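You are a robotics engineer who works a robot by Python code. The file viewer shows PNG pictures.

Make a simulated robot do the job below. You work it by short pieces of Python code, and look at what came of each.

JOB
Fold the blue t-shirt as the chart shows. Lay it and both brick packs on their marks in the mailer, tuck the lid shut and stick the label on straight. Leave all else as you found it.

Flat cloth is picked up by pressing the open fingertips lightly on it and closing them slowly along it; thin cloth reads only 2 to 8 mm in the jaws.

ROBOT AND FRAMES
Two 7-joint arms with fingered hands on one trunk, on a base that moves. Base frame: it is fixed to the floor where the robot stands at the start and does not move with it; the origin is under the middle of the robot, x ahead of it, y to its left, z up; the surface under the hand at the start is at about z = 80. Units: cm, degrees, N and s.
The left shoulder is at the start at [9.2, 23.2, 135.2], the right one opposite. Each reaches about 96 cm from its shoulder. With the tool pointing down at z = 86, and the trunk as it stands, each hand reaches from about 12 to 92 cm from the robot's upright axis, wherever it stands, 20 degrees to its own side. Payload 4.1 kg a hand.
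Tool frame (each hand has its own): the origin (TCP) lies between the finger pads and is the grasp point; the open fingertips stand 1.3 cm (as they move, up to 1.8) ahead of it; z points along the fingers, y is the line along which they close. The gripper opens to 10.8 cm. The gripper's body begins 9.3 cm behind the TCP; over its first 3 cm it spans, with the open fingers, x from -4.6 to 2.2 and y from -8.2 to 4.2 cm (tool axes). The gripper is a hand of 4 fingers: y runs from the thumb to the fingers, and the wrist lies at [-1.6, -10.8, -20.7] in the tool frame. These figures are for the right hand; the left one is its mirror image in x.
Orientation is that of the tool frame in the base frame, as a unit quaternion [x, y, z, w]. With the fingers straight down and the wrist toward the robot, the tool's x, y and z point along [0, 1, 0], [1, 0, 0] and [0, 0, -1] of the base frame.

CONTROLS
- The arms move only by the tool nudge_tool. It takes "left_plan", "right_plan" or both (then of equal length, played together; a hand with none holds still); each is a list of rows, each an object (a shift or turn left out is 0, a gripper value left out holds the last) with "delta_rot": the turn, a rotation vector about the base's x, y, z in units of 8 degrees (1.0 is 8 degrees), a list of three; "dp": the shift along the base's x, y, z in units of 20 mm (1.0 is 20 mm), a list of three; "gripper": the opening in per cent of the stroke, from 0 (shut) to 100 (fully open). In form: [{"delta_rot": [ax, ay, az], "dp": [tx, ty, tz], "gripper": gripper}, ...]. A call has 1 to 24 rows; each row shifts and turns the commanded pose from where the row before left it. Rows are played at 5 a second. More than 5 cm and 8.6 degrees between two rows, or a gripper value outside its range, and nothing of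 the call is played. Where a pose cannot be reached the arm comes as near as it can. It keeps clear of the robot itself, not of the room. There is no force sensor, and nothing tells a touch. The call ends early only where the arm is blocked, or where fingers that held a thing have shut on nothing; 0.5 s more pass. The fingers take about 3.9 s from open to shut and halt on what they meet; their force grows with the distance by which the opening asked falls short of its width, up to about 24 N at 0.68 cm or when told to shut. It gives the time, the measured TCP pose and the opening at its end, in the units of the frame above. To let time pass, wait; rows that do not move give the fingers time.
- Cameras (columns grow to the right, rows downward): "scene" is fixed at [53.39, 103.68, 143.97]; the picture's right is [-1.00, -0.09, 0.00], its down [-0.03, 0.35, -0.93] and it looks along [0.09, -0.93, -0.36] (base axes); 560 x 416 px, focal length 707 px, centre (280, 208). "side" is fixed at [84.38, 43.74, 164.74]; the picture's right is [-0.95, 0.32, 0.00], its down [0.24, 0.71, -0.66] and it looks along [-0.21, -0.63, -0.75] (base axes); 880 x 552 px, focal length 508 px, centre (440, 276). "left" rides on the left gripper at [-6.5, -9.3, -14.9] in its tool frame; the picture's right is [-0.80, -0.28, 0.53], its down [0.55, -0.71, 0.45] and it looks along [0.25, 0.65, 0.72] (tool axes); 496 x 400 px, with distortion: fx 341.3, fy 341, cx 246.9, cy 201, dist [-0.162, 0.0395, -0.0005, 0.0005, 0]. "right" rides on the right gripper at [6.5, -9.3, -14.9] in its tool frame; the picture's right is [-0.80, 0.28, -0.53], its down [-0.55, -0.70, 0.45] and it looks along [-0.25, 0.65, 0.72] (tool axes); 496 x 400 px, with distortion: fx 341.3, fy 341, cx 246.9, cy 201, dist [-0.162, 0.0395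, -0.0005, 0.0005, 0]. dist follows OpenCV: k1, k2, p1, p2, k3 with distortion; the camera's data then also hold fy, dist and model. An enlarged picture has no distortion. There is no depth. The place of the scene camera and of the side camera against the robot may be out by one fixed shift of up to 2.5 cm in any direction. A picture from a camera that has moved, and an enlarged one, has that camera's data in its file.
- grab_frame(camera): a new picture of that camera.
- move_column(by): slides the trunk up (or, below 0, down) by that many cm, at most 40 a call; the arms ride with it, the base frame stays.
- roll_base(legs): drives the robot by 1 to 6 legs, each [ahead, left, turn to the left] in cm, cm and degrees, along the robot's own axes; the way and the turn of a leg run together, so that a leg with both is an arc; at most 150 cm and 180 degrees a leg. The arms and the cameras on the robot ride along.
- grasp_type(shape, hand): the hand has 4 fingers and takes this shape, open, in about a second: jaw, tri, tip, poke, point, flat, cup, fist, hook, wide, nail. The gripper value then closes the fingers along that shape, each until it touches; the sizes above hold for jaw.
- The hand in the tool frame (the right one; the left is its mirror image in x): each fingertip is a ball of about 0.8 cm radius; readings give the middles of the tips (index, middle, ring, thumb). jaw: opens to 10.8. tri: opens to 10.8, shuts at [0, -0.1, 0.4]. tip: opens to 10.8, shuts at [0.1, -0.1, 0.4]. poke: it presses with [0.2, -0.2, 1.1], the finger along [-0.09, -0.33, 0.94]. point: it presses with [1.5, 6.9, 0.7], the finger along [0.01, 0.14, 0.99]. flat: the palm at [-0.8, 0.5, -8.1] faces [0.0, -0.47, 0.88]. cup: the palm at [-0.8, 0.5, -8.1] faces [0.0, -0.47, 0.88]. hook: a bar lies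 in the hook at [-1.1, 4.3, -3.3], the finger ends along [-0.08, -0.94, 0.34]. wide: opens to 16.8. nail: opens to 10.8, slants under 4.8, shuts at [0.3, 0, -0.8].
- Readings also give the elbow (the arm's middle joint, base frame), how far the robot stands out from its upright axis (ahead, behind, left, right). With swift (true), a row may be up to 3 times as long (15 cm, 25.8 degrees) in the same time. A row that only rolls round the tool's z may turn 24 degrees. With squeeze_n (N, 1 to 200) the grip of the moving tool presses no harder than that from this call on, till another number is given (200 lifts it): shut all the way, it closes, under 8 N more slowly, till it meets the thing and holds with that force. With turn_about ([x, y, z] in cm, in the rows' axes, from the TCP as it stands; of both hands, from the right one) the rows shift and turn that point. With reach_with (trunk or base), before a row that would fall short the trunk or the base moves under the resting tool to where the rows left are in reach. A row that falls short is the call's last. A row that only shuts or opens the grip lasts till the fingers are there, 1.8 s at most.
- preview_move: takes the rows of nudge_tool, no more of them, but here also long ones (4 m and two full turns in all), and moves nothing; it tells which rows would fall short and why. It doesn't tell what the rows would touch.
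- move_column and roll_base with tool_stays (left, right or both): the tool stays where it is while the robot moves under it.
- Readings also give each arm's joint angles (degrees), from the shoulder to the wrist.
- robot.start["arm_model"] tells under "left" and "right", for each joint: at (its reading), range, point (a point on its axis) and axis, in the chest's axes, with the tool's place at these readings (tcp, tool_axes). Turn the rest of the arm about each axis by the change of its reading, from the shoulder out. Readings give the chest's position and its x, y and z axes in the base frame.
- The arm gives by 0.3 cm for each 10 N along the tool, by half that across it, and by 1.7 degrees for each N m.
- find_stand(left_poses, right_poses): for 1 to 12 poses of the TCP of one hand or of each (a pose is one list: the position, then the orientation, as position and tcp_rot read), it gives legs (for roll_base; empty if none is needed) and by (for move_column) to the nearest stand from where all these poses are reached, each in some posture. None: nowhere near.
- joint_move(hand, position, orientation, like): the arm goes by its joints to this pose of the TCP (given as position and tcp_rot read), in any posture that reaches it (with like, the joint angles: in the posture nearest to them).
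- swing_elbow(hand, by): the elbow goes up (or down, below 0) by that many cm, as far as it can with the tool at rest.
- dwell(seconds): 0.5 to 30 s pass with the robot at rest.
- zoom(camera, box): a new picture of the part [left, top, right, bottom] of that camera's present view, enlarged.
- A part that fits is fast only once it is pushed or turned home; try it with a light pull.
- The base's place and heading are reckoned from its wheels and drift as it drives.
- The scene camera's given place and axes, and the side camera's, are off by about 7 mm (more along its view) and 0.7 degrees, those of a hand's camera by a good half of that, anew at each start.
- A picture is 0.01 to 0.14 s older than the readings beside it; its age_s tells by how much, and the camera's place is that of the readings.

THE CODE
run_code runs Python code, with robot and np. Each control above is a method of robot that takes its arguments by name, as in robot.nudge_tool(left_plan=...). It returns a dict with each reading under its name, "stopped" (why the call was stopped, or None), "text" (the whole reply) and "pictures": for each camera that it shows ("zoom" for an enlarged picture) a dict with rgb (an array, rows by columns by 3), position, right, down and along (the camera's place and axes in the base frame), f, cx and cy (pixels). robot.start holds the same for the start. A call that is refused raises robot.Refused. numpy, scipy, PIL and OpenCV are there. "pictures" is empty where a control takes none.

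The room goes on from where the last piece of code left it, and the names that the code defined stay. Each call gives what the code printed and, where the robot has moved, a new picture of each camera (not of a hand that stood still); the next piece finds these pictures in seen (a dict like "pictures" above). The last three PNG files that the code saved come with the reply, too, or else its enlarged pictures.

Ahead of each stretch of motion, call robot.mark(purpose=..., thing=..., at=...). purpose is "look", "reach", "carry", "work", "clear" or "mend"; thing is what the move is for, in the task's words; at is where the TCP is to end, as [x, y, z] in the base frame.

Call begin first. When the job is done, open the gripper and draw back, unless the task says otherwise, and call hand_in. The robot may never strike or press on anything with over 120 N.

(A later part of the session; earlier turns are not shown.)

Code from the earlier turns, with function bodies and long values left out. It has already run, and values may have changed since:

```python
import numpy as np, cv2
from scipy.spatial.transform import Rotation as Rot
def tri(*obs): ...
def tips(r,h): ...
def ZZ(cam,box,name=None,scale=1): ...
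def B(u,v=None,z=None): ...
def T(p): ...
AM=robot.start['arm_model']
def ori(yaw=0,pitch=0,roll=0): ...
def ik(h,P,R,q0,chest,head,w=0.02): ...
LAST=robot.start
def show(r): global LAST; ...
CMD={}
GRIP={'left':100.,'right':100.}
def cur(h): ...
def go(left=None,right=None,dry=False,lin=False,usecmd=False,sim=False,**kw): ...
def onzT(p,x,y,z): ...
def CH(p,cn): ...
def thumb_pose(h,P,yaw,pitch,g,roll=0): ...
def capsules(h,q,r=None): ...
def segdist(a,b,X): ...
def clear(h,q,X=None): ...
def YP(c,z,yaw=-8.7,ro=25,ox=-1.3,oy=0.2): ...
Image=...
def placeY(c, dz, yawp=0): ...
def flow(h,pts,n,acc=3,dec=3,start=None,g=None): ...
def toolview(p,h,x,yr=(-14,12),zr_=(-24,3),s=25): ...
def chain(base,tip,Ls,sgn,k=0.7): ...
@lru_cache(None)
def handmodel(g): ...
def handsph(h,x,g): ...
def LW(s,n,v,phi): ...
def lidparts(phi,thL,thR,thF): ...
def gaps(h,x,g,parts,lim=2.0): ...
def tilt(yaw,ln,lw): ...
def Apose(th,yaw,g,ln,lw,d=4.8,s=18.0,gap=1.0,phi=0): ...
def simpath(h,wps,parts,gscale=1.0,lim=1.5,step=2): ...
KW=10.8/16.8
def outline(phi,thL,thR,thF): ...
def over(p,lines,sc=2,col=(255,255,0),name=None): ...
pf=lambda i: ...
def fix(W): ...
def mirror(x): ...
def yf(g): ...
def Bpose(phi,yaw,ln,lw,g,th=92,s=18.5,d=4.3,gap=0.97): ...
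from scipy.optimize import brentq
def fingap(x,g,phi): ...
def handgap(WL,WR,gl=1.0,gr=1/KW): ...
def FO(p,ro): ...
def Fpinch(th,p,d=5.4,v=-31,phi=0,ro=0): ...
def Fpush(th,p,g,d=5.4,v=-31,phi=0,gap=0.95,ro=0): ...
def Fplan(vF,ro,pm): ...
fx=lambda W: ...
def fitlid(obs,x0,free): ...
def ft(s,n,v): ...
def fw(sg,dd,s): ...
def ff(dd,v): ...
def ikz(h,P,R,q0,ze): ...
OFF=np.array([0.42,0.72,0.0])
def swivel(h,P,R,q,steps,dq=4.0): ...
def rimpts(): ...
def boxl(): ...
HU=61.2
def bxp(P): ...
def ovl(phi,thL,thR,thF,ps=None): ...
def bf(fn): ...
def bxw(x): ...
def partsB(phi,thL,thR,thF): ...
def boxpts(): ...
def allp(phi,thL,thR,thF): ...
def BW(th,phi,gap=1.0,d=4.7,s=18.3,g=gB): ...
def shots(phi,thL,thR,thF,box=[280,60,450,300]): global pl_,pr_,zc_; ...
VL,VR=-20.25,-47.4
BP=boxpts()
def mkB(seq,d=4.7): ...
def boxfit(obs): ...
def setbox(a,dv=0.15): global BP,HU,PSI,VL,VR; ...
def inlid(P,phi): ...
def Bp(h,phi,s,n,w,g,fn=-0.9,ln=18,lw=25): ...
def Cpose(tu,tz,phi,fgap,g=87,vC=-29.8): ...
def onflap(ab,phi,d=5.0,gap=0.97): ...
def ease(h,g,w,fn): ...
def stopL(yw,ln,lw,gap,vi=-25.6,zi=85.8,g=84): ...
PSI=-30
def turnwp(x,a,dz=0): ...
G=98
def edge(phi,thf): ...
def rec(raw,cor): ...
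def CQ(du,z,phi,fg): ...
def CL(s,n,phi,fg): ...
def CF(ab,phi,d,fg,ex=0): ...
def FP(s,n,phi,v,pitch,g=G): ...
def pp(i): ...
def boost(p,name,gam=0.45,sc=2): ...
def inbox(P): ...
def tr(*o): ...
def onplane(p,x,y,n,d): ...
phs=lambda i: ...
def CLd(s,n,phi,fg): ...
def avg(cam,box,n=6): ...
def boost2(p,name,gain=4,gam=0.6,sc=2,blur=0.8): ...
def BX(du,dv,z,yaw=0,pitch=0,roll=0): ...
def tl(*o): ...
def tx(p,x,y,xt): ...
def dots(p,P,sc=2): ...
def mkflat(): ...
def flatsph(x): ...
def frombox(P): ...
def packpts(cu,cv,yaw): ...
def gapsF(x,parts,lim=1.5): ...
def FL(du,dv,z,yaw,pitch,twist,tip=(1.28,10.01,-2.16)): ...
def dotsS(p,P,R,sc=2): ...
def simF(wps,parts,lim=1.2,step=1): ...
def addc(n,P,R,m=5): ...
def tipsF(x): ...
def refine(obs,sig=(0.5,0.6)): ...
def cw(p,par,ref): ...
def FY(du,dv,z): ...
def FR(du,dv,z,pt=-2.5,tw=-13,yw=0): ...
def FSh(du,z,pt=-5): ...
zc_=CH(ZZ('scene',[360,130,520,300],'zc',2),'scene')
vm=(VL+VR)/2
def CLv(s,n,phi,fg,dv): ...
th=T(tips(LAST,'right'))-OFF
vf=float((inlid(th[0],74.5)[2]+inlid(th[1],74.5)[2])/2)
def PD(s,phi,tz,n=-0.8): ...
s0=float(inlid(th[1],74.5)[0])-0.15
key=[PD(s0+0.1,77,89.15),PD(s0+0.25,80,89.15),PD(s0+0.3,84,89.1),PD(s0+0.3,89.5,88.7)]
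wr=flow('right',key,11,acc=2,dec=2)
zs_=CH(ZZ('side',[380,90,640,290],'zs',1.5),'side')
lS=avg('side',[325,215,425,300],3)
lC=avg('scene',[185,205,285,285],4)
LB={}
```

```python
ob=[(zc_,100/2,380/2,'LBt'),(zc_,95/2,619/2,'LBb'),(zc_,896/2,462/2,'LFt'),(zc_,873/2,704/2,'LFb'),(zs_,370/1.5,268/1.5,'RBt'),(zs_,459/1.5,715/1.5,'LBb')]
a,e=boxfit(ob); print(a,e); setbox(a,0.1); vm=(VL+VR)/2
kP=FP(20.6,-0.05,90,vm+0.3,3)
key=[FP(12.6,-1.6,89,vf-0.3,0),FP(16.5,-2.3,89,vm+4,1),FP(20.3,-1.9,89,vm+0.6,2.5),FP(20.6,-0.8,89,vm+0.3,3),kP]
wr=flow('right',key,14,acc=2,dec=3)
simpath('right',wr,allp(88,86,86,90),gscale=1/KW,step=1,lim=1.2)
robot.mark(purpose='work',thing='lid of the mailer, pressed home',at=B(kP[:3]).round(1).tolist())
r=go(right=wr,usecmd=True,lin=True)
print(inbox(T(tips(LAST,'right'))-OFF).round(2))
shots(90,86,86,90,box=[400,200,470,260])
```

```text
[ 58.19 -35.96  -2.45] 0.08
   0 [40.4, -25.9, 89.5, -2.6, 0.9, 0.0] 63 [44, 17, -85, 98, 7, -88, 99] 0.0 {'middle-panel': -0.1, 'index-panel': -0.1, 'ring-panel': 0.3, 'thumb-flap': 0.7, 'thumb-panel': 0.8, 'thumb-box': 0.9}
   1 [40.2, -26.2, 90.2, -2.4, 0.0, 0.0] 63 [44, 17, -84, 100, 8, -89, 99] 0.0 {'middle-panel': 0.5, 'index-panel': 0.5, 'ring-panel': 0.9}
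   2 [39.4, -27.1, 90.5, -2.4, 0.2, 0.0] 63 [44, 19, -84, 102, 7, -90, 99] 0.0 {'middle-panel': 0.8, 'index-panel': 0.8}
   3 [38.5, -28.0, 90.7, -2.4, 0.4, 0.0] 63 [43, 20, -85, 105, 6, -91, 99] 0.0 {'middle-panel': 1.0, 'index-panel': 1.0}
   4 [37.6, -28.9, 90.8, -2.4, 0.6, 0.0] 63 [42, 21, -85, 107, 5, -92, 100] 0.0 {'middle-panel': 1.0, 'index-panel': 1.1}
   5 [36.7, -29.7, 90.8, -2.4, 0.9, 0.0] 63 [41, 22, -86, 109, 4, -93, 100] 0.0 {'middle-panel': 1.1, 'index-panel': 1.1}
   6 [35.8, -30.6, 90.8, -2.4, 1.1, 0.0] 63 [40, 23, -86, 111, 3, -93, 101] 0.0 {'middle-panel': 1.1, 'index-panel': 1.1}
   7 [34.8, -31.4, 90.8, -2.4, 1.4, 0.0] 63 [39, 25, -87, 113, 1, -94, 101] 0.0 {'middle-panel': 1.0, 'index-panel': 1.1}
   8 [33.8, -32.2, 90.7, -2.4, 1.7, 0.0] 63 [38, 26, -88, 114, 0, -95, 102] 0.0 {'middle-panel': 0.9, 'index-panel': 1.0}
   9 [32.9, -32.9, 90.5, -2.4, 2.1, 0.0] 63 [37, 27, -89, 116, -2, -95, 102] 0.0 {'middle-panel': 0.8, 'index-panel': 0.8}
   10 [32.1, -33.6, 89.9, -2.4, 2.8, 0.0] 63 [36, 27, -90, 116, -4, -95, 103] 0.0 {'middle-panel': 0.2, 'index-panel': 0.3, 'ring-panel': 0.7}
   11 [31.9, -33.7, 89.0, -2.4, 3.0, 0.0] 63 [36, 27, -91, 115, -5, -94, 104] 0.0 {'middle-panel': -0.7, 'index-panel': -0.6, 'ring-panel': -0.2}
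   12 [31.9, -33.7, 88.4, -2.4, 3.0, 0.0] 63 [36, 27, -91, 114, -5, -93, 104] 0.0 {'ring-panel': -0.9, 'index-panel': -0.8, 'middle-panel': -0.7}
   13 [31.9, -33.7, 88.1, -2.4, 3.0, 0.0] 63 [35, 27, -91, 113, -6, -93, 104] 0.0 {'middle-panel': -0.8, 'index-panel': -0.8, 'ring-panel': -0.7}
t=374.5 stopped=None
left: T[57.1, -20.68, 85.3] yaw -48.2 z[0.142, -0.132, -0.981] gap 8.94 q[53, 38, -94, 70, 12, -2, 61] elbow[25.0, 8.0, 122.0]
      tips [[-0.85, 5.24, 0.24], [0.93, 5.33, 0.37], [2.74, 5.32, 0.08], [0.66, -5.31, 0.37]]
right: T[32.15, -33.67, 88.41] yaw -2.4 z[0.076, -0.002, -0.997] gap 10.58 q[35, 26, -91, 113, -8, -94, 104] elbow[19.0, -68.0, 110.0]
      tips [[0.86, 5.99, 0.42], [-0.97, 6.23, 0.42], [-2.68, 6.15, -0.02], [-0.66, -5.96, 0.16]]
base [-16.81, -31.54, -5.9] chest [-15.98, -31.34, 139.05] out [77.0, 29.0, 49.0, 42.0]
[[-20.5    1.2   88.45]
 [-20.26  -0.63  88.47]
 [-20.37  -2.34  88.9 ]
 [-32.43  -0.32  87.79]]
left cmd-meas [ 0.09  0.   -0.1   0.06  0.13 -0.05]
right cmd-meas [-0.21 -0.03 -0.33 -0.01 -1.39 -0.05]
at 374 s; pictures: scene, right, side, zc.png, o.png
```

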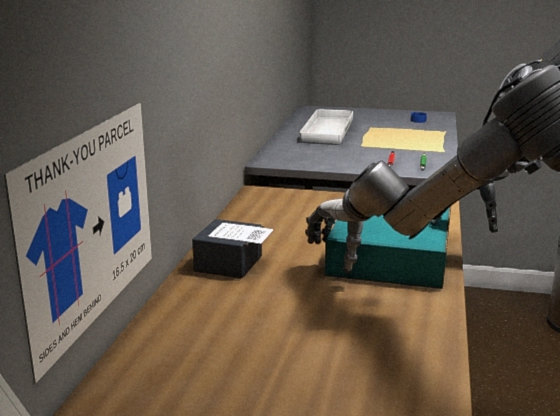

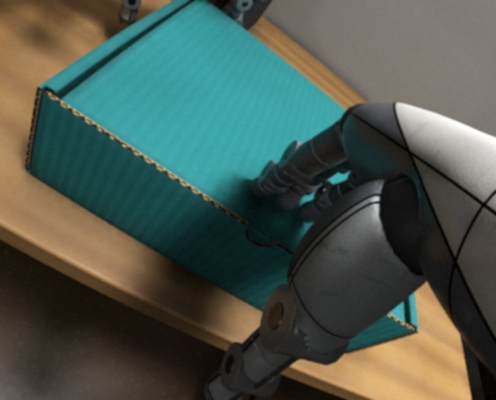

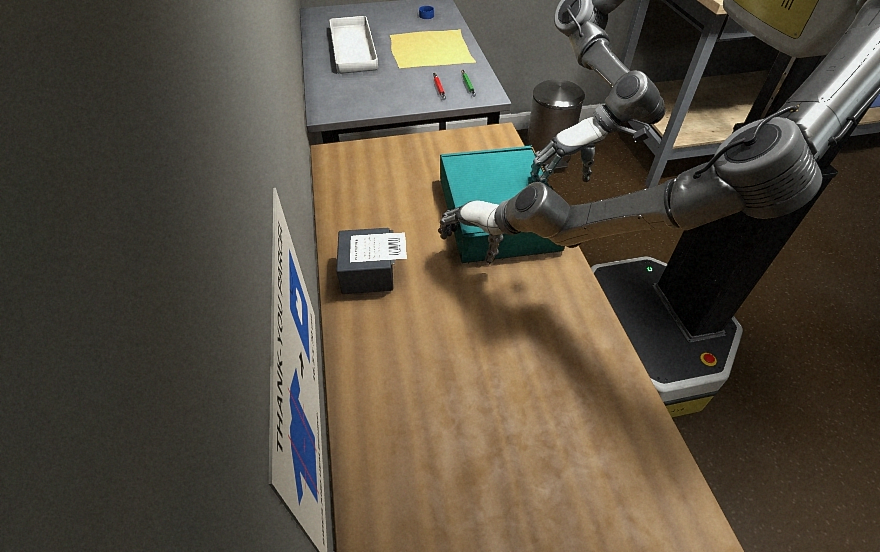

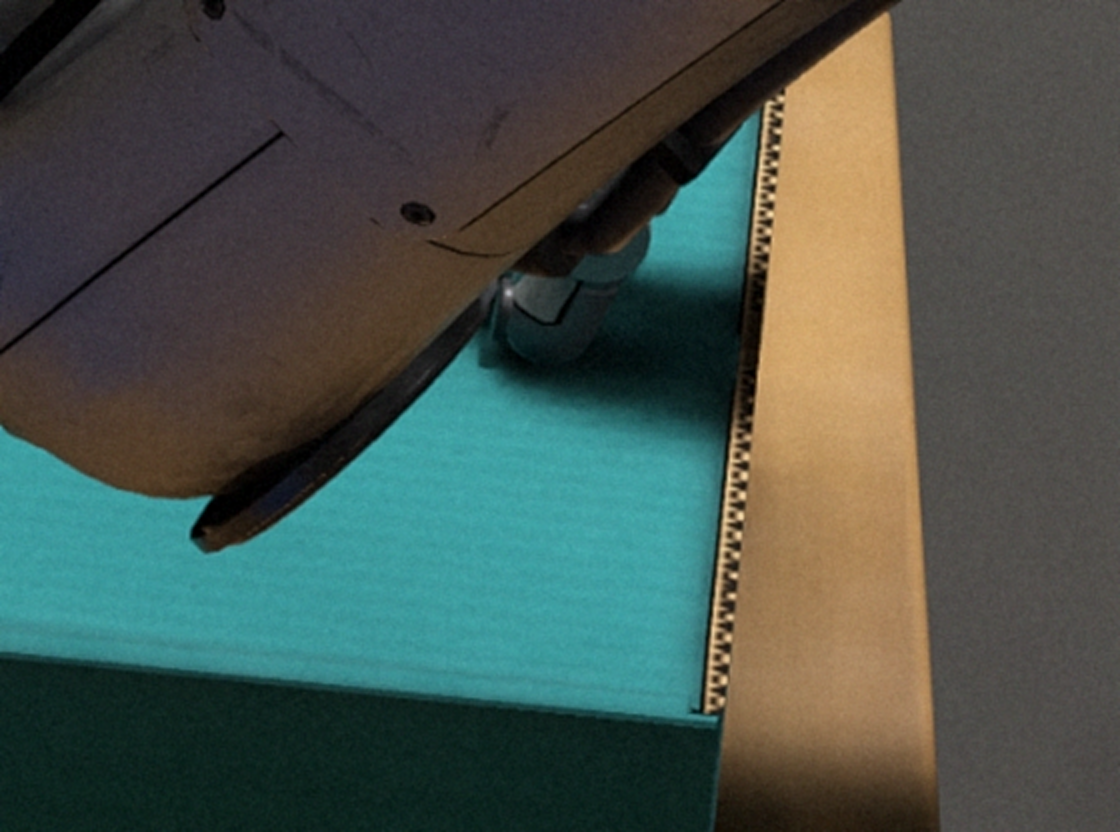

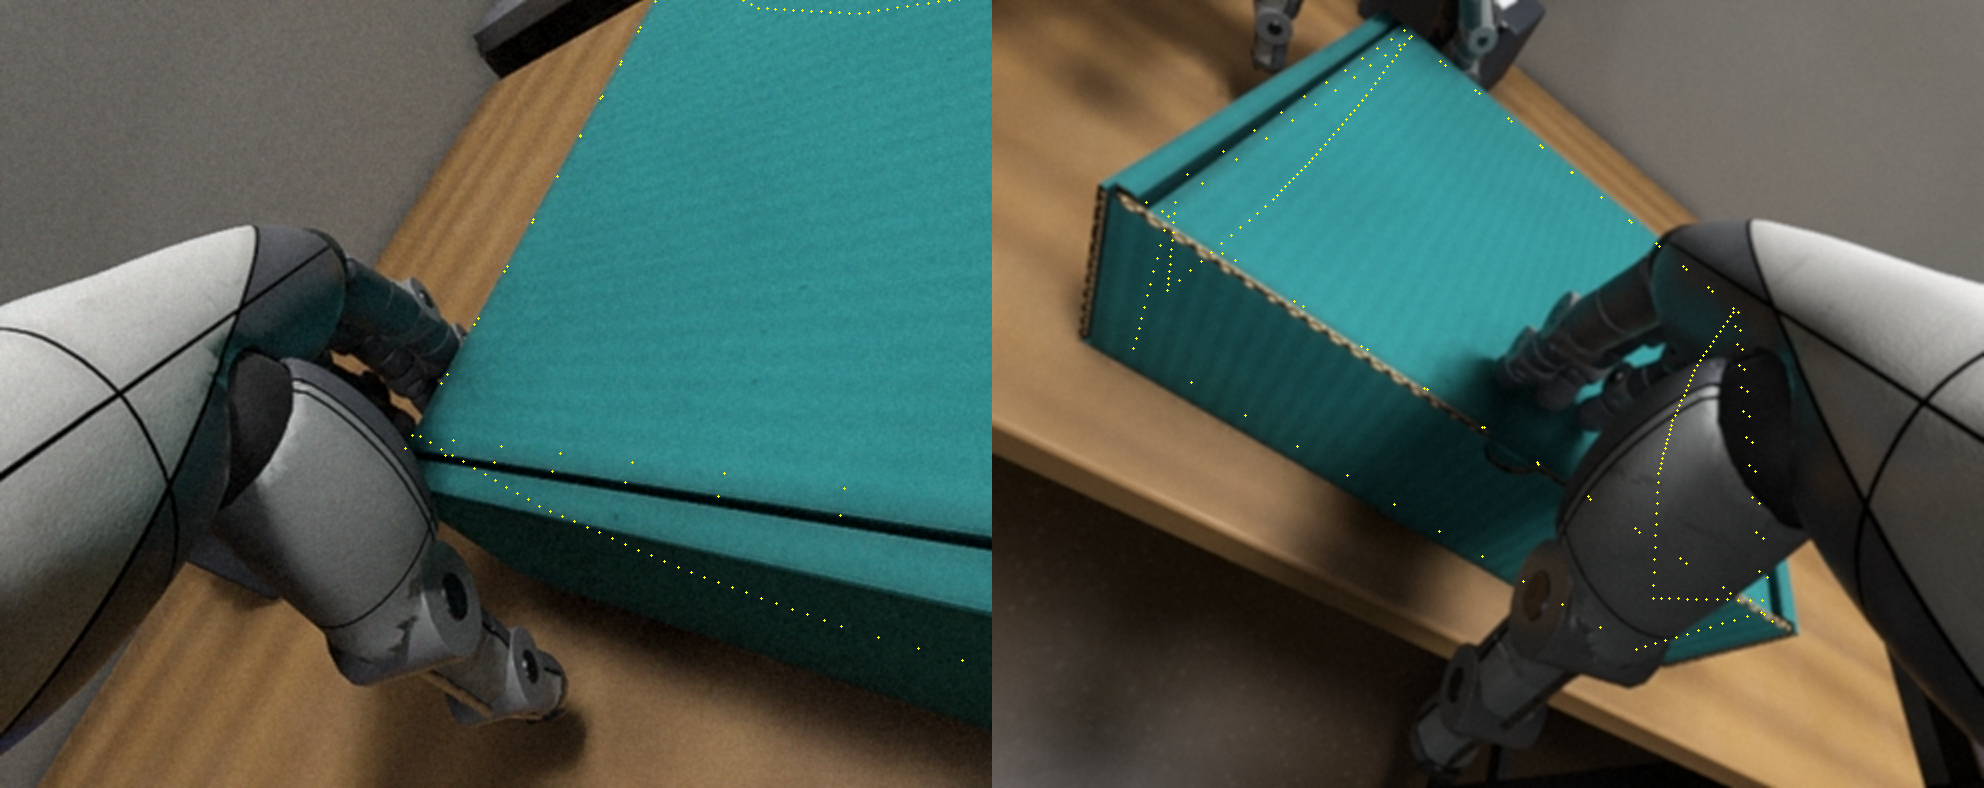

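```python
import inspect
print(CMD, GRIP)
print(cur('left'),cur('right'))
print(LB)
```

```text
{'left': array([ 57.18909527, -20.67970114,  85.2002376 , -47.92866122,
        11.25794225,   0.92344669]), 'right': array([ 31.93744078, -33.69849612,  88.08041657,  -2.45      ,
         3.        ,   0.        ])} {'left': 84, 'right': np.float64(63.00000000000001)}
[np.float64(57.100803025147), np.float64(-20.682149160166183), np.float64(85.3), np.float64(-47.99308096393363), np.float64(11.128617570372032), np.float64(0.9756261789013001)] [np.float64(32.14858709028933), np.float64(-33.66794986479102), np.float64(88.41), np.float64(-2.4409202159673336), np.float64(4.388553284837887), np.float64(0.04859178321334401)]
{'far R': array([ 82.09358506, -26.66494499,  87.51      ]), 'far L': array([ 82.92752737, -19.08756152,  87.49      ]), 'free R': array([ 70.66977905, -25.39622273,  87.45      ]), 'free L': array([ 71.48896605, -17.86105633,  87.39      ]), 'bar L': array([ 74.02370474, -16.87095543,  87.47      ]), 'bar R': array([ 72.97741551, -26.80441801,  87.41      ]), 'top FL': array([ 74.90349657, -16.18359357,  87.37      ]), 'top BL': array([ 85.84406183, -17.61503758,  87.08      ]), 'foot FL': array([ 74.97014167, -16.07423896,  80.19      ])}
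at 374 s; pictures: none, as the robot has not moved
```

```python
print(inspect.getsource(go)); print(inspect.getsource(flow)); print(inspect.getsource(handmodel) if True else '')
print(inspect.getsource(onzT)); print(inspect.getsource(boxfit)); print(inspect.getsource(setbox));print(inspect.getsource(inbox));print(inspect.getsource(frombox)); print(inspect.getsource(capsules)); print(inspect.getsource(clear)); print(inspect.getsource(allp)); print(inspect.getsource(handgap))
p=robot.grab_frame(camera='side')['pictures']['side']; Image.fromarray(cv2.resize(p['rgb'],None,fx=1.6,fy=1.6,interpolation=cv2.INTER_CUBIC)).save('side.png')
p=robot.grab_frame(camera='scene')['pictures']['scene']; Image.fromarray(cv2.resize(p['rgb'],None,fx=2,fy=2,interpolation=cv2.INTER_CUBIC)).save('scene.png')
```

```text
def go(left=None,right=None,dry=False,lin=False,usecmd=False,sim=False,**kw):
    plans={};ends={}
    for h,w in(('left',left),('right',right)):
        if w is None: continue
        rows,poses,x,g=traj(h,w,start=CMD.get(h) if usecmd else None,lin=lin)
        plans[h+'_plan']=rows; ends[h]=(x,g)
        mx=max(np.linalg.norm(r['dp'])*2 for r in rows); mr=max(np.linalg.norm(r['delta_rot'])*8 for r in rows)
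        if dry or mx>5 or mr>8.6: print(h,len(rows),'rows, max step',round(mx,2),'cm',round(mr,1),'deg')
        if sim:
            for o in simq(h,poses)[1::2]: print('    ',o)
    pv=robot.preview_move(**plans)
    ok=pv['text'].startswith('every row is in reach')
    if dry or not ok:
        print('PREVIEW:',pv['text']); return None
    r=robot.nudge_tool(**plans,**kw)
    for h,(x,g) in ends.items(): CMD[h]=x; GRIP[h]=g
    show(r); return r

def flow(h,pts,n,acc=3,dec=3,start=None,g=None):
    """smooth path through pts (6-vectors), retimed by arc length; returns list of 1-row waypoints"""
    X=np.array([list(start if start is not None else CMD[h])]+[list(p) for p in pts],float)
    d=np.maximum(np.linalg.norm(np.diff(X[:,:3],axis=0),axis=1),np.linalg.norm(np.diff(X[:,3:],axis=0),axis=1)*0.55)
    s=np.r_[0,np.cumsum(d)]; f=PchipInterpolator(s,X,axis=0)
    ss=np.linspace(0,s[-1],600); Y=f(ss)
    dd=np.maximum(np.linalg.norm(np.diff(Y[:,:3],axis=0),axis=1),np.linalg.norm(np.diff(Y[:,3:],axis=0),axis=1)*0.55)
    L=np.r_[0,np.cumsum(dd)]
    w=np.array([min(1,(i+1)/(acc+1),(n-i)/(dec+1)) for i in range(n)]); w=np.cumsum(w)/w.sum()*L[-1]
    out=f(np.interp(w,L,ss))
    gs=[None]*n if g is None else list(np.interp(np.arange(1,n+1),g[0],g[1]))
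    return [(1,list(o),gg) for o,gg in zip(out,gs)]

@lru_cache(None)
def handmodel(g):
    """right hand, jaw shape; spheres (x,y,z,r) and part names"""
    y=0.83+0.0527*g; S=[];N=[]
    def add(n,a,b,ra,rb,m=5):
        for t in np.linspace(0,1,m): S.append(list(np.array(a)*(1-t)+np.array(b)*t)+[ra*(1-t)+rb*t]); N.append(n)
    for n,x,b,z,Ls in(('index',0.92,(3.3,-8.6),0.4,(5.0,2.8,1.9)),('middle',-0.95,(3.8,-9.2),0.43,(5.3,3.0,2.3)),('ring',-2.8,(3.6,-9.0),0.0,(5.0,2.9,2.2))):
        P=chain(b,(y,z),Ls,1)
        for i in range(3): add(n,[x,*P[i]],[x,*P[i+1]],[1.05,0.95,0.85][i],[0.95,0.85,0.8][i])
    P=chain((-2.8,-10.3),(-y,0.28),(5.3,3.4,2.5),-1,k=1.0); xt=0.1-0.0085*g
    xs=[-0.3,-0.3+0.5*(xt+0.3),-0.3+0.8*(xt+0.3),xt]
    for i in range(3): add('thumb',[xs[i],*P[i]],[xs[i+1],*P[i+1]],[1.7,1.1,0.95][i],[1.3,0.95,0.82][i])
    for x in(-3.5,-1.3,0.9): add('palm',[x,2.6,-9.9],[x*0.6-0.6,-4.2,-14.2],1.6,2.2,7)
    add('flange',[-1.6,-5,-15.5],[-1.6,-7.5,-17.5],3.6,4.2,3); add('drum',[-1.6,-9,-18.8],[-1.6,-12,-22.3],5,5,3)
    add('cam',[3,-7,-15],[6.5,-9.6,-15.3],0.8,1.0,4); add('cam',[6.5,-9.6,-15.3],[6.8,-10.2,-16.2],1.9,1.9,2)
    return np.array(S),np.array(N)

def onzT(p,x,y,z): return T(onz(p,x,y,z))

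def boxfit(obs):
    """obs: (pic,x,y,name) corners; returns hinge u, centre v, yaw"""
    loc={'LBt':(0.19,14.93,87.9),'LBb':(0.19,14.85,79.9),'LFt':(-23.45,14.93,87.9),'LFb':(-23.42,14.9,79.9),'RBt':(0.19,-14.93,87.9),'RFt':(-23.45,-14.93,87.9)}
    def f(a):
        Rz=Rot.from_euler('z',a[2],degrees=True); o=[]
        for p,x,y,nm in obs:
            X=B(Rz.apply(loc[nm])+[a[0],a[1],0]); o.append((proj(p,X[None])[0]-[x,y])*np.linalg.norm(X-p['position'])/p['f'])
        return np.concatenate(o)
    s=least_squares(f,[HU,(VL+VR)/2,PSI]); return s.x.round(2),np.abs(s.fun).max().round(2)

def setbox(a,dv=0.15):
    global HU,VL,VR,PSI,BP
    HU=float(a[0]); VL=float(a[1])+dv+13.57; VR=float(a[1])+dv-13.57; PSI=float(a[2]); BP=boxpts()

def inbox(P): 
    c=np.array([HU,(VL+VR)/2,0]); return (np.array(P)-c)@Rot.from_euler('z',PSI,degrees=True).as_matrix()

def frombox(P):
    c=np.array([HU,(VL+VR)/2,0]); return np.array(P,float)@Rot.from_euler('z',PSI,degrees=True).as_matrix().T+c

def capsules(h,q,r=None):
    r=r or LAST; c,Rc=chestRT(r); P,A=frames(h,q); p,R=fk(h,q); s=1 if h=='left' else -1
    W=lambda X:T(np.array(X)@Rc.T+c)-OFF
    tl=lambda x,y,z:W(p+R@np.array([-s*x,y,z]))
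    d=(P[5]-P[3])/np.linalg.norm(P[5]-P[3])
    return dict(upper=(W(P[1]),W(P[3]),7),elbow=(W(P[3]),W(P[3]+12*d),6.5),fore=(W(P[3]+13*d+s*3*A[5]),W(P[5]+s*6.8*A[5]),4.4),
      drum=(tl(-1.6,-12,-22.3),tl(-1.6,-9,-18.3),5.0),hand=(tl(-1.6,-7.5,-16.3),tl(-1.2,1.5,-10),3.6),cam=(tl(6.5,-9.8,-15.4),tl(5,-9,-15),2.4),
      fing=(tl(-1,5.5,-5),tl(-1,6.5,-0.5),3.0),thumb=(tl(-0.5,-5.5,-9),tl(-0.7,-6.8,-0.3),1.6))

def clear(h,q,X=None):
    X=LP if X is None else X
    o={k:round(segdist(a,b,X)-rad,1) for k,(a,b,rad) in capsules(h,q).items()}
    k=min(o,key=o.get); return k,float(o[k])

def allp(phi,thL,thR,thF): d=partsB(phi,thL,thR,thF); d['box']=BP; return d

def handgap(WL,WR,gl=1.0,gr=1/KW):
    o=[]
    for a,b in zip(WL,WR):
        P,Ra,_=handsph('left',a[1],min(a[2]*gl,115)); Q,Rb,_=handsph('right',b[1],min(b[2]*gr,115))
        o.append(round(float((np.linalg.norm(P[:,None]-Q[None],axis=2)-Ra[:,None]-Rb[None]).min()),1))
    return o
at 374 s; pictures: side.png, scene.png
```

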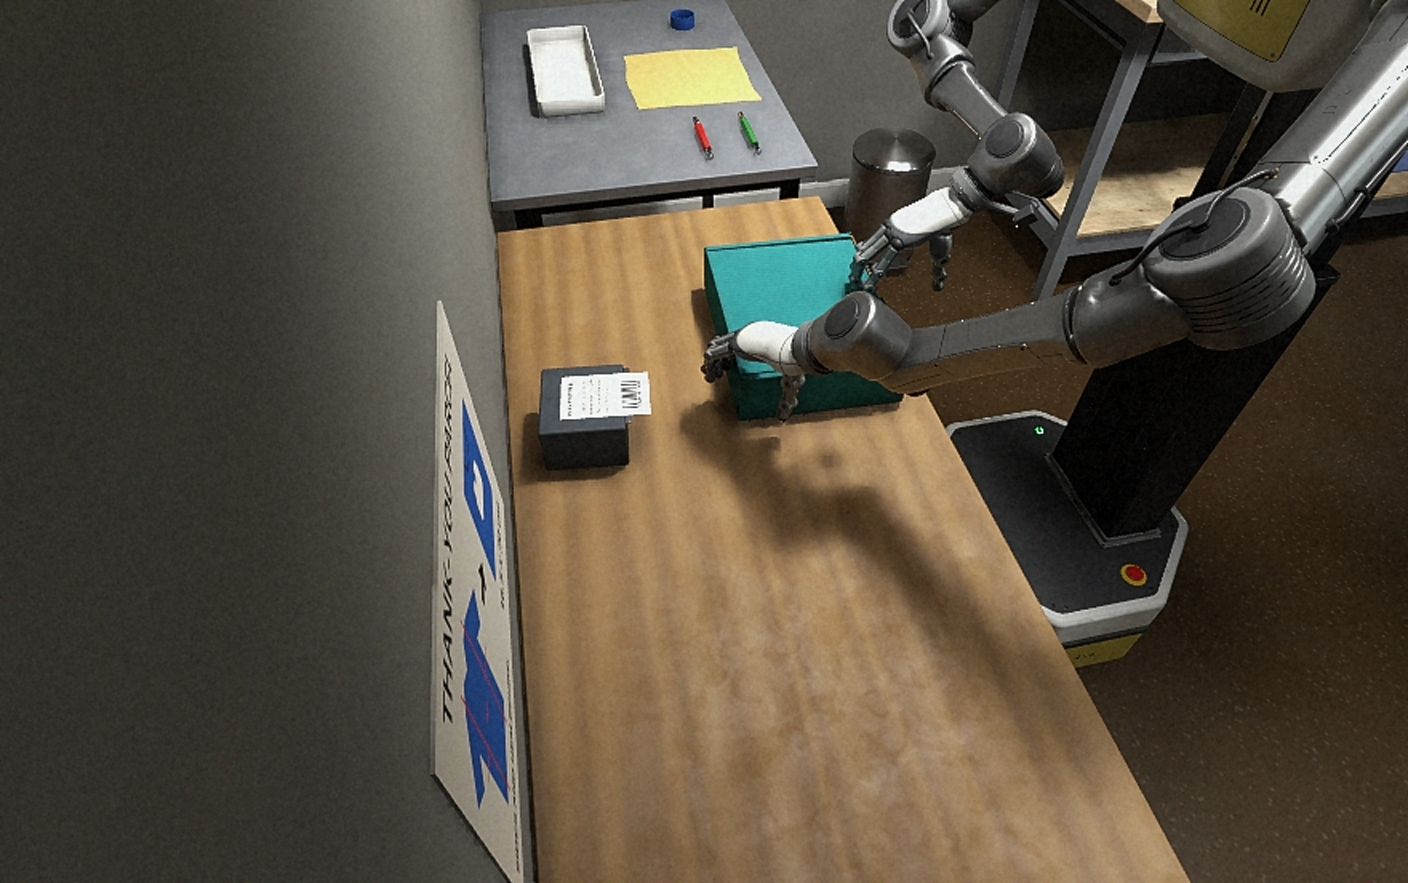

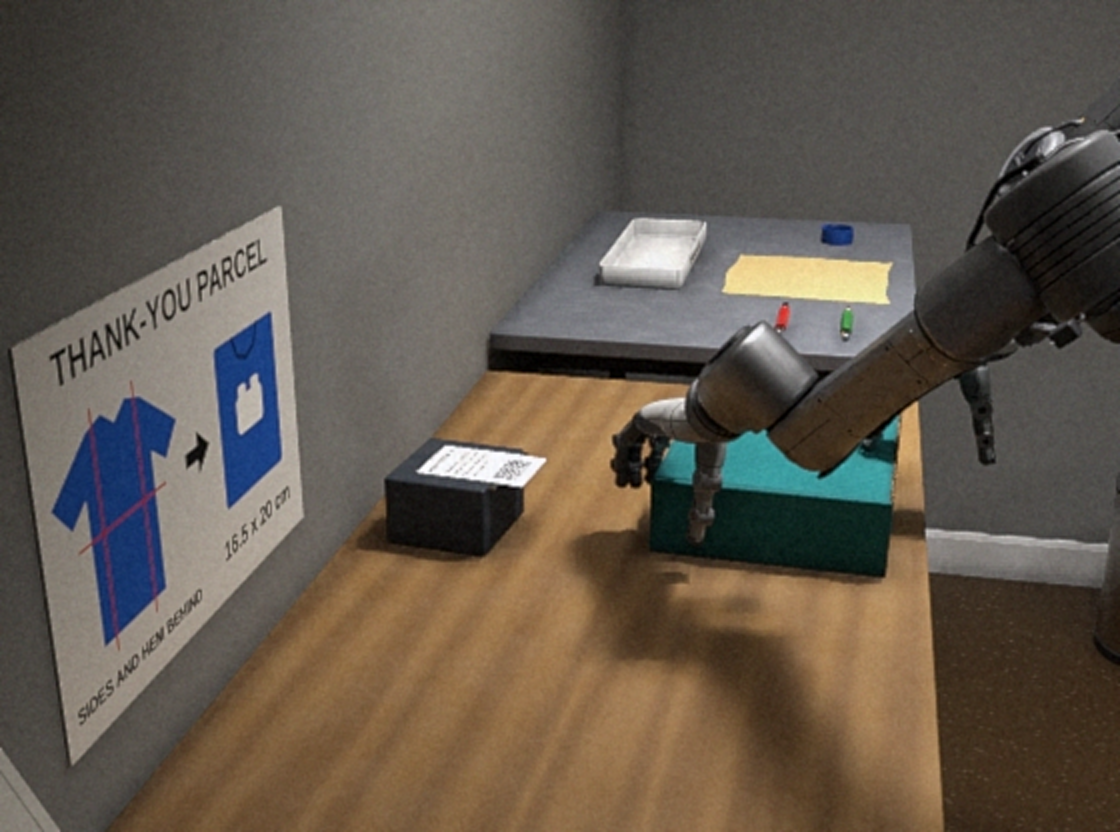

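```python
xr=np.array(CMD['right']); xl=np.array(CMD['left'])
def dd(x,*d): return list(np.array(x)+np.r_[d,np.zeros(6-len(d))])
WR=[(1,dd(xr,0,0,0.35),None),(1,dd(xr,0,0,0.9),None),(1,dd(xr,0,0,1.9),None),(1,dd(xr,0,-0.2,3.1),None),(1,dd(xr,0,-0.5,4.0),None)]
WL=[(1,dd(xl,0.4,0.15,0),None),(1,dd(xl,1.0,0.4,0.1),None),(1,dd(xl,1.4,0.7,1.0),None),(1,dd(xl,1.6,1.0,2.6),None),(1,dd(xl,1.7,1.3,4.0),None)]
simpath('left',WL,allp(0,86,86,86),step=1)
robot.mark(purpose='clear',thing='lid',at=list(B(WR[-1][1][:3])))
r=go(left=WL,right=WR,usecmd=True,lin=True)
zs=CH(ZZ('scene',[310,205,460,300],'zs',1.5),'scene')
zd=CH(ZZ('side',[420,130,600,275],'zd',1.2),'side')
pr_=CH(ZZ('right',[0,0,496,400],'pr',1.5),'right')
```

```text
0 [57.6, -20.5, 85.2, -47.9, 11.3, 0.9] 84 [54, 37, -96, 67, 13, 0, 61] 0.0 {'palm-wingL': -1.4, 'index-panel': -1.0, 'middle-wingL': -0.9, 'middle-panel': -0.8, 'palm-panel': -0.2, 'index-wingL': -0.2, 'index-box': 0.4, 'ring-wingL': 1.0, 'ring-panel': 1.1}
   1 [58.2, -20.3, 85.3, -47.9, 11.3, 0.9] 84 [54, 36, -97, 65, 14, 1, 62] 0.0 {'palm-wingL': -1.6, 'index-panel': -1.0, 'index-wingL': -0.5, 'palm-panel': -0.3, 'middle-panel': -0.2, 'middle-wingL': -0.2, 'index-box': 1.0}
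   2 [58.6, -20.0, 86.2, -47.9, 11.3, 0.9] 84 [56, 37, -97, 66, 14, 1, 62] 0.0 {'palm-wingL': -1.4, 'index-panel': -0.9, 'index-wingL': -0.9, 'palm-panel': -0.6, 'middle-panel': 0.3, 'middle-wingL': 0.3, 'index-box': 1.4}
   3 [58.8, -19.7, 87.8, -47.9, 11.3, 0.9] 84 [57, 39, -99, 69, 15, 1, 63] 0.0 {'palm-wingL': -1.1, 'index-wingL': -1.1, 'index-panel': -1.0, 'palm-panel': -0.6, 'middle-wingL': 0.6, 'middle-panel': 0.7}
   4 [58.9, -19.4, 89.2, -47.9, 11.3, 0.9] 84 [59, 40, -99, 71, 15, 0, 64] 0.0 {'palm-wingL': -0.8, 'index-wingL': -0.8, 'index-panel': -0.7, 'palm-panel': -0.4, 'middle-wingL': 0.8, 'middle-panel': 0.9}
t=375.9 stopped=None
left: T[58.8, -19.38, 89.24] yaw -48.3 z[0.143, -0.132, -0.981] gap 9.13 q[59, 42, -98, 73, 14, -1, 64] elbow[26.0, 9.0, 126.0]
      tips [[-0.82, 5.32, 0.37], [0.93, 5.33, 0.37], [2.74, 5.32, 0.08], [0.66, -5.31, 0.37]]
right: T[32.12, -34.2, 92.08] yaw -2.6 z[0.061, 0.001, -0.998] gap 10.5 q[37, 28, -90, 120, -4, -98, 103] elbow[20.0, -69.0, 112.0]
      tips [[0.86, 5.99, 0.42], [-1.02, 6.11, 0.4], [-2.68, 6.15, -0.02], [-0.66, -5.96, 0.16]]
base [-16.81, -31.55, -5.9] chest [-15.86, -31.38, 139.02] out [78.0, 29.0, 50.0, 43.0]
at 376 s; pictures: scene, right, left, side, zs.png, zd.png, pr.png
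```

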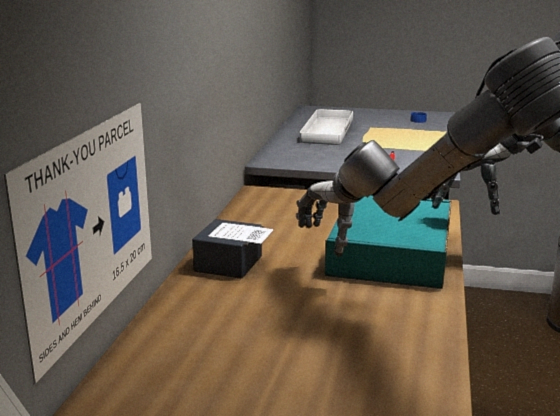

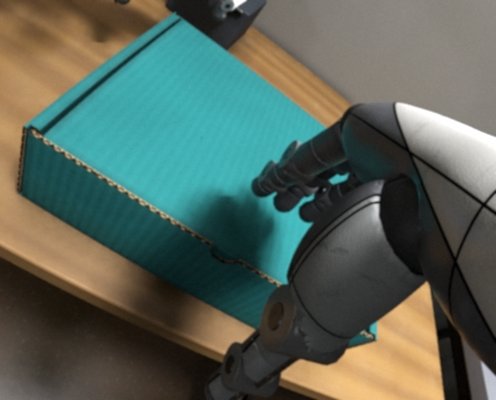

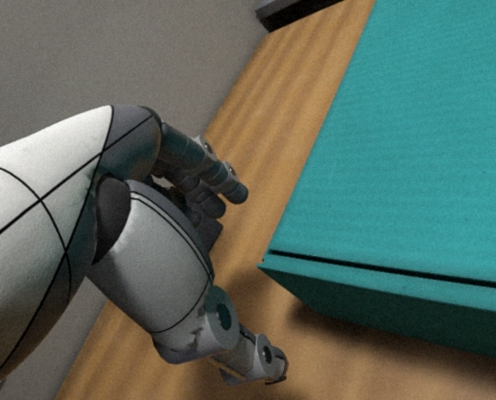

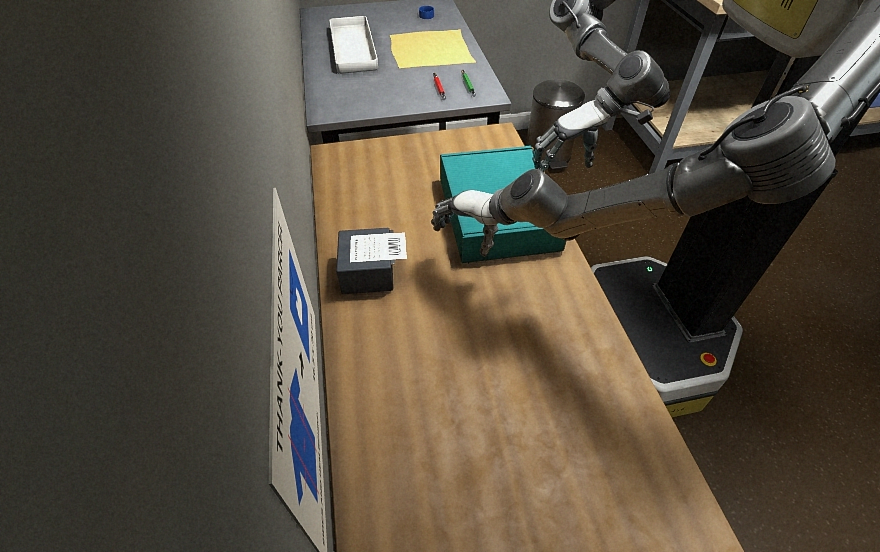

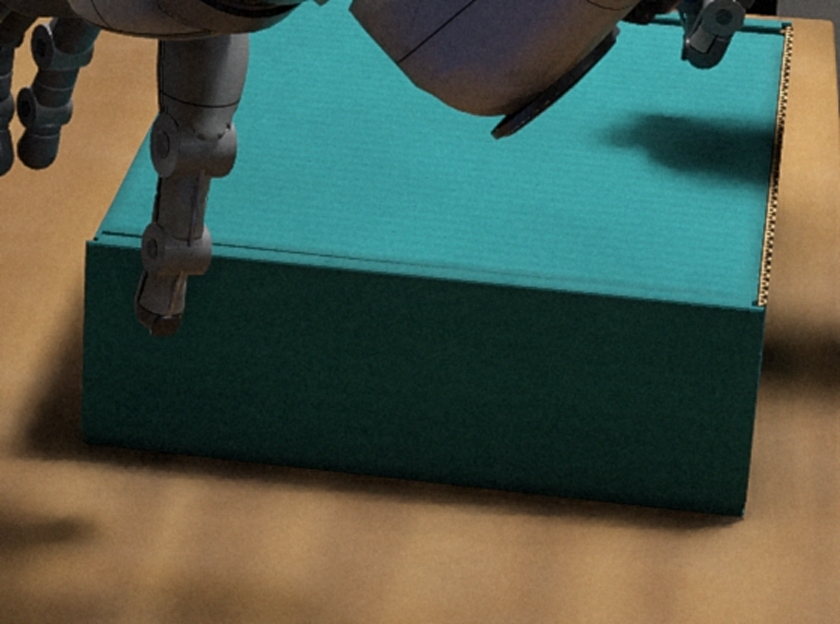

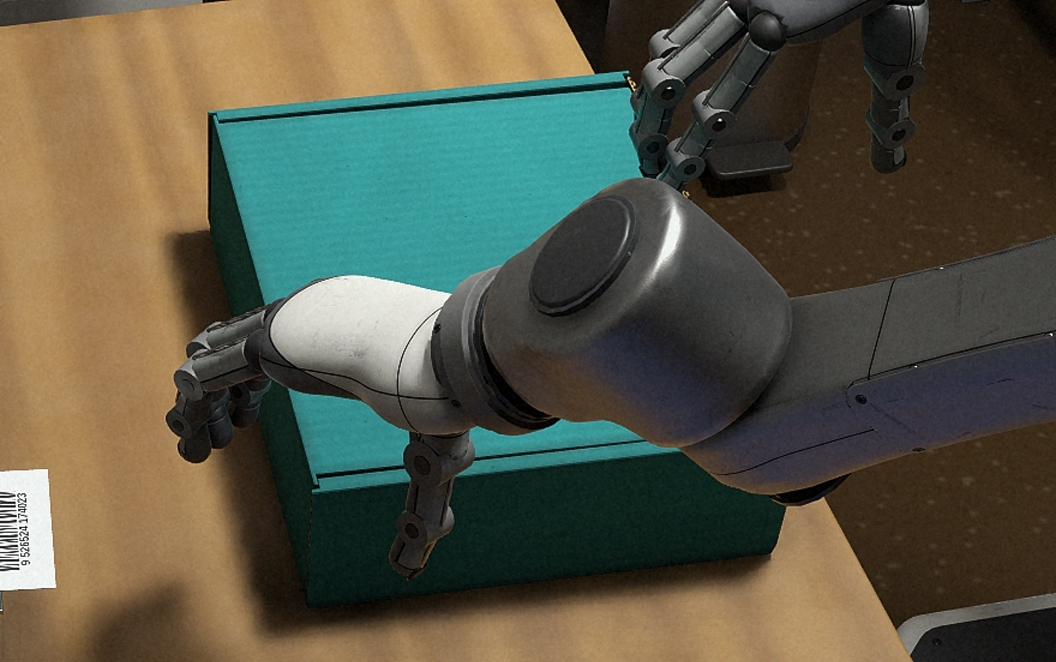

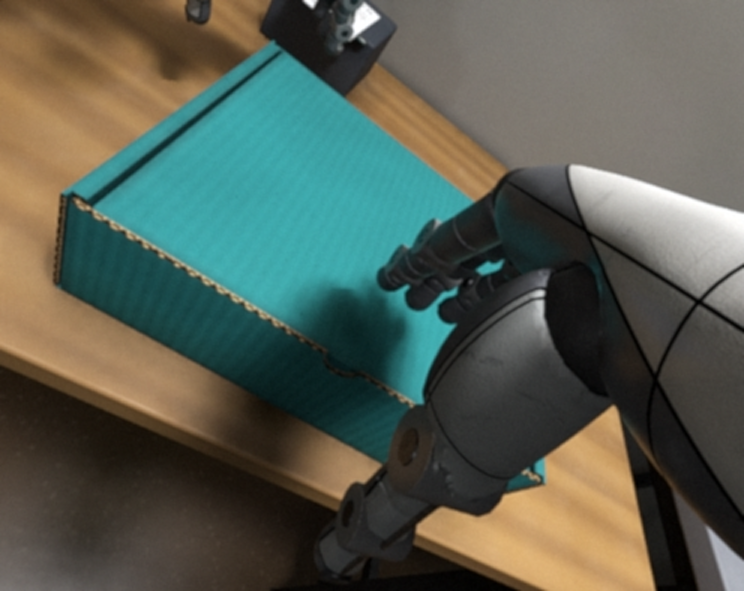

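```python
L0=np.array([71.08,-21.63,87.45]); LY=-6.2
RL=Rot.from_euler('z',LY,degrees=True).as_matrix()
def fromL(P): return np.array(P,float)@RL.T+L0
def inL(P): return (np.array(P,float)-L0)@RL
def grid3(a,b,c): return np.array(np.meshgrid(a,b,c)).reshape(3,-1).T
ar=lambda a,b,s=0.3: np.linspace(a,b,max(2,int(abs(b-a)/s)+1))
LABP=fromL(grid3(ar(0,11.5,0.2),ar(-3.8,3.8,0.2),[0]))
DISP=fromL(np.vstack([grid3([3.25],ar(-6.1,6.1),ar(-7.6,-0.05)),grid3(ar(3.25,14.5),ar(-6.1,6.1),[-0.05]),grid3(ar(3.25,14.5),[-6.1,6.1],ar(-7.6,-0.05)),grid3(ar(2.42,3.25,0.2),ar(-5,5,0.2),[-0.05,-0.4])]))
BOXC=frombox(np.vstack([grid3(ar(-23.45,0.19),ar(-14.93,14.93),[87.9]),grid3([-23.45,0.19],ar(-14.93,14.93),ar(79.9,87.9)),grid3(ar(-23.45,0.19),[-14.93,14.93],ar(79.9,87.9))]))
TAB=grid3(ar(31.2,90,0.5),ar(-55,15,0.5),[79.86])
PT=dict(label=LABP,disp=DISP,box=BOXC,table=TAB)
def simq2(h,wps,dz,parts=PT,lim=2.5,step=1,q=None,g=None):
    q=np.array(LAST[h+'_joint angles'],float) if q is None else q; chs=np.array(LAST['chest position'])+[0,0,dz]; hd=LAST['robot x, y, heading'][2]; g=GRIP[h] if g is None else g
    for i,(n,x,gg) in enumerate(wps):
        g=g if gg is None else gg
        q,ep,er,pts=ik(h,B(x[:3]),ori(*x[3:]),q,chs,hd)
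        rr=dict(LAST); rr['chest position']=list(chs)
        cp=capsules(h,q,rr); arm={k+'-'+pn:round(segdist(a,b,X[::7])-rad,1) for k,(a,b,rad) in cp.items() if k in('fore','elbow') for pn,X in parts.items() if pn in('box','table')}
        arm={k:v for k,v in arm.items() if v<6}
        if i%step==step-1 or i==len(wps)-1: print('  ',i,np.round(x,1).tolist(),round(g),q.round(0).astype(int).tolist(),round(ep,1),round(er,1),gaps(h,x,g,parts,lim),arm)
    return q
for yaw,pit in((-32,60),(-28,62),(-25,62),(-30,65)):
    Pth=fromL([1.15,0.3,-0.83]); xg=thumb_pose('left',Pth,yaw,pit,1.5)
    print(yaw,pit,np.round(xg,2),inL(np.array(xg[:3])-OFF).round(2))
    for dz in(0,-8): simq2('left',[(1,xg,20)],dz,lim=4)
```

```text
-32 60 [ 72.9  -20.77  87.57 -32.    60.     0.  ] [1.37 0.29 0.12]
   0 [72.9, -20.8, 87.6, -32.0, 60.0, 0.0] 20 [51, 10, -103, 21, 89, 51, 8] 3.4 4.1 {'middle-label': 0.6, 'index-label': 0.6, 'middle-disp': 0.6, 'thumb-label': 0.7, 'index-disp': 0.7, 'ring-label': 0.8, 'ring-disp': 0.9, 'thumb-disp': 1.1, 'cam-box': 1.2, 'drum-table': 3.3} {'fore-box': np.float64(2.0)}
   0 [72.9, -20.8, 87.6, -32.0, 60.0, 0.0] 20 [48, 13, -68, 25, 49, 44, 15] 0.0 0.0 {'middle-label': 0.6, 'index-label': 0.6, 'middle-disp': 0.6, 'thumb-label': 0.7, 'index-disp': 0.7, 'ring-label': 0.8, 'ring-disp': 0.9, 'thumb-disp': 1.1, 'cam-box': 1.2, 'drum-table': 3.3} {'fore-box': np.float64(2.4), 'fore-table': np.float64(2.4)}
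-28 62 [ 72.87 -20.74  87.58 -28.    62.     0.  ] [1.34 0.32 0.13]
   0 [72.9, -20.7, 87.6, -28.0, 62.0, 0.0] 20 [50, 9, -98, 21, 90, 51, 3] 3.3 3.9 {'cam-box': -0.1, 'middle-label': 0.6, 'index-label': 0.7, 'thumb-label': 0.7, 'middle-disp': 0.7, 'index-disp': 0.7, 'ring-label': 0.8, 'ring-disp': 0.9, 'thumb-disp': 1.1, 'drum-table': 2.4} {'fore-box': np.float64(0.7)}
   0 [72.9, -20.7, 87.6, -28.0, 62.0, 0.0] 20 [45, 12, -56, 29, 45, 41, 8] 0.0 0.0 {'cam-box': -0.1, 'middle-label': 0.6, 'index-label': 0.7, 'thumb-label': 0.7, 'middle-disp': 0.7, 'index-disp': 0.7, 'ring-label': 0.8, 'ring-disp': 0.9, 'thumb-disp': 1.1, 'drum-table': 2.4} {'fore-box': np.float64(0.8), 'fore-table': np.float64(2.3)}
-25 62 [ 72.87 -20.73  87.58 -25.    62.     0.  ] [1.34 0.33 0.13]
   0 [72.9, -20.7, 87.6, -25.0, 62.0, 0.0] 20 [50, 9, -94, 21, 90, 50, 0] 3.0 3.4 {'cam-box': -1.1, 'middle-label': 0.6, 'index-label': 0.7, 'thumb-label': 0.7, 'middle-disp': 0.7, 'index-disp': 0.7, 'ring-label': 0.8, 'ring-disp': 0.9, 'thumb-disp': 1.1, 'drum-table': 2.4, 'palm-box': 3.9} {'fore-box': np.float64(-0.1)}
   0 [72.9, -20.7, 87.6, -25.0, 62.0, 0.0] 20 [42, 11, -47, 34, 41, 36, 3] 0.0 0.0 {'cam-box': -1.1, 'middle-label': 0.6, 'index-label': 0.7, 'thumb-label': 0.7, 'middle-disp': 0.7, 'index-disp': 0.7, 'ring-label': 0.8, 'ring-disp': 0.9, 'thumb-disp': 1.1, 'drum-table': 2.4, 'palm-box': 3.9} {'fore-box': np.float64(-0.4), 'fore-table': np.float64(2.9)}
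-30 65 [ 72.82 -20.72  87.59 -30.    65.     0.  ] [1.3  0.33 0.14]
   0 [72.8, -20.7, 87.6, -30.0, 65.0, 0.0] 20 [50, 10, -100, 21, 90, 54, 5] 4.0 5.0 {'cam-box': 0.6, 'middle-label': 0.7, 'index-label': 0.7, 'thumb-label': 0.7, 'middle-disp': 0.8, 'index-disp': 0.8, 'ring-label': 0.9, 'ring-disp': 0.9, 'thumb-disp': 1.1, 'drum-table': 1.1, 'cam-table': 3.3, 'flange-table': 4.0} {'fore-box': np.float64(1.0), 'fore-table': np.float64(5.9)}
   0 [72.8, -20.7, 87.6, -30.0, 65.0, 0.0] 20 [53, 11, -99, 21, 87, 56, 9] 0.3 0.4 {'cam-box': 0.6, 'middle-label': 0.7, 'index-label': 0.7, 'thumb-label': 0.7, 'middle-disp': 0.8, 'index-disp': 0.8, 'ring-label': 0.9, 'ring-disp': 0.9, 'thumb-disp': 1.1, 'drum-table': 1.1, 'cam-table': 3.3, 'flange-table': 4.0} {'fore-box': np.float64(1.5), 'fore-table': np.float64(1.3)}
at 376 s; pictures: none, as the robot has not moved
```

```python
def simq3(h,wps,du,dz,parts=PT,lim=2.5,step=1,q=None,g=None,pr=True):
    q=np.array(LAST[h+'_joint angles'],float) if q is None else q; chs=np.array(LAST['chest position'])+[0,0,dz]+B(du,0,0); hd=LAST['robot x, y, heading'][2]; g=GRIP[h] if g is None else g
    for i,(n,x,gg) in enumerate(wps):
        g=g if gg is None else gg
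        q,ep,er,pts=ik(h,B(x[:3]),ori(*x[3:]),q,chs,hd)
        if pr and (i%step==step-1 or i==len(wps)-1):
            rr=dict(LAST); rr['chest position']=list(chs)
            cp=capsules(h,q,rr); arm={k+'-'+pn:float(round(segdist(a,b,X[::7])-rad,1)) for k,(a,b,rad) in cp.items() if k in('fore','elbow') for pn,X in parts.items() if pn in('box','table')}
            arm={k:v for k,v in arm.items() if v<8}
            print('  ',i,np.round(x,1).tolist(),round(g),q.round(0).astype(int).tolist(),round(ep,1),round(er,1),'el',cp['elbow'][0].round(0),gaps(h,x,g,parts,lim),arm)
    return q
xg=thumb_pose('left',fromL([1.15,0.3,-0.83]),-34,60,1.5)
xp=list(np.array(xg)+[-3.3,2.2,0.3,0,0,0])
xpl=BX(-15.0,0,91.5,-28,62,0)
PB=dict(box=BOXC,table=TAB)
for du,dz in((8,0),(12,0),(16,0),(8,-4),(5,-6),(0,-10)):
    print(du,dz)
    W=flow('left',[[62,-15.5,91,-42,35,0],xp,xg],14)
    q=simq3('left',W,du,dz,parts=PB,step=20,g=20,lim=3)
    W=flow('left',[list(np.array(xg)+[-2,0,8,0,0,0]),list(np.array(xpl)+[3,1,7,0,0,0]),xpl],14,start=xg)
    q=simq3('left',W,du,dz,parts=PB,step=20,g=0,q=q,lim=3)
print(np.array(AM['left']['range']).tolist())
```

```text
8 0
   13 [72.9, -20.8, 87.6, -34.0, 60.0, 0.0] 20 [38, 6, -42, 16, 15, 53, 20] 0.0 0.0 el [ 28. -10. 110.] {'cam-box': 1.9} {'fore-box': 3.4, 'fore-table': 1.8}
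   13 [43.6, -34.5, 91.5, -30.4, 62.0, 0.0] 0 [-17, 0, -34, 91, -13, 22, 4] 0.0 0.0 el [ -7. -12. 102.] {'thumb-box': 1.3} {}
12 0
   13 [72.9, -20.8, 87.6, -34.0, 60.0, 0.0] 20 [25, 10, -30, 40, -1, 41, 22] 0.0 0.0 el [ 25.  -6. 106.] {'cam-box': 1.9} {'fore-box': 3.5, 'fore-table': 1.7}
   13 [43.6, -34.5, 91.5, -30.4, 62.0, 0.0] 0 [-23, -2, -33, 92, -23, 25, 9] 0.0 0.0 el [ -7. -13. 103.] {'thumb-box': 1.3} {}
16 0
   13 [72.9, -20.8, 87.6, -34.0, 60.0, 0.0] 20 [17, 10, -26, 52, -9, 37, 24] 0.0 0.0 el [ 24.  -5. 103.] {'cam-box': 1.9} {'fore-box': 3.5, 'fore-table': 1.4}
   13 [43.6, -34.5, 91.5, -30.4, 62.0, 0.0] 0 [-29, -2, -33, 94, -27, 29, 11] 0.0 0.0 el [ -6. -14. 104.] {'thumb-box': 1.3} {}
8 -4
   13 [72.9, -20.8, 87.6, -34.0, 60.0, 0.0] 20 [29, 11, -31, 41, 1, 37, 24] 0.0 0.0 el [ 24.  -5. 103.] {'cam-box': 1.9} {'fore-box': 3.5, 'fore-table': 1.4}
   13 [43.6, -34.5, 91.5, -30.4, 62.0, 0.0] 0 [-19, -1, -34, 97, -23, 17, 13] 0.0 0.0 el [ -8. -13.  98.] {'thumb-box': 1.3} {}
5 -6
   13 [72.9, -20.8, 87.6, -34.0, 60.0, 0.0] 20 [34, 12, -34, 36, 6, 38, 24] 0.0 0.0 el [ 24.  -6. 103.] {'cam-box': 1.9} {'fore-box': 3.5, 'fore-table': 1.4}
   13 [43.6, -34.5, 91.5, -30.4, 62.0, 0.0] 0 [-14, -1, -33, 98, -21, 13, 14] 0.0 0.0 el [ -8. -12.  95.] {'thumb-box': 1.3} {}
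0 -10
   13 [72.9, -20.8, 87.6, -34.0, 60.0, 0.0] 20 [45, 11, -42, 24, 15, 41, 26] 0.0 0.0 el [ 24.  -8. 104.] {'cam-box': 1.9} {'fore-box': 3.5, 'fore-table': 1.2}
   13 [43.6, -34.5, 91.5, -30.4, 62.0, 0.0] 0 [-7, 0, -33, 100, -19, 5, 15] 0.0 0.0 el [ -8. -11.  91.] {'thumb-box': 1.3} {}
[[-66.0, 170.0], [-23.0, 147.0], [-147.0, 147.0], [2.0, 144.0], [-164.0, 164.0], [-115.0, 115.0], [-172.0, 172.0]]
at 376 s; pictures: none, as the robot has not moved
```

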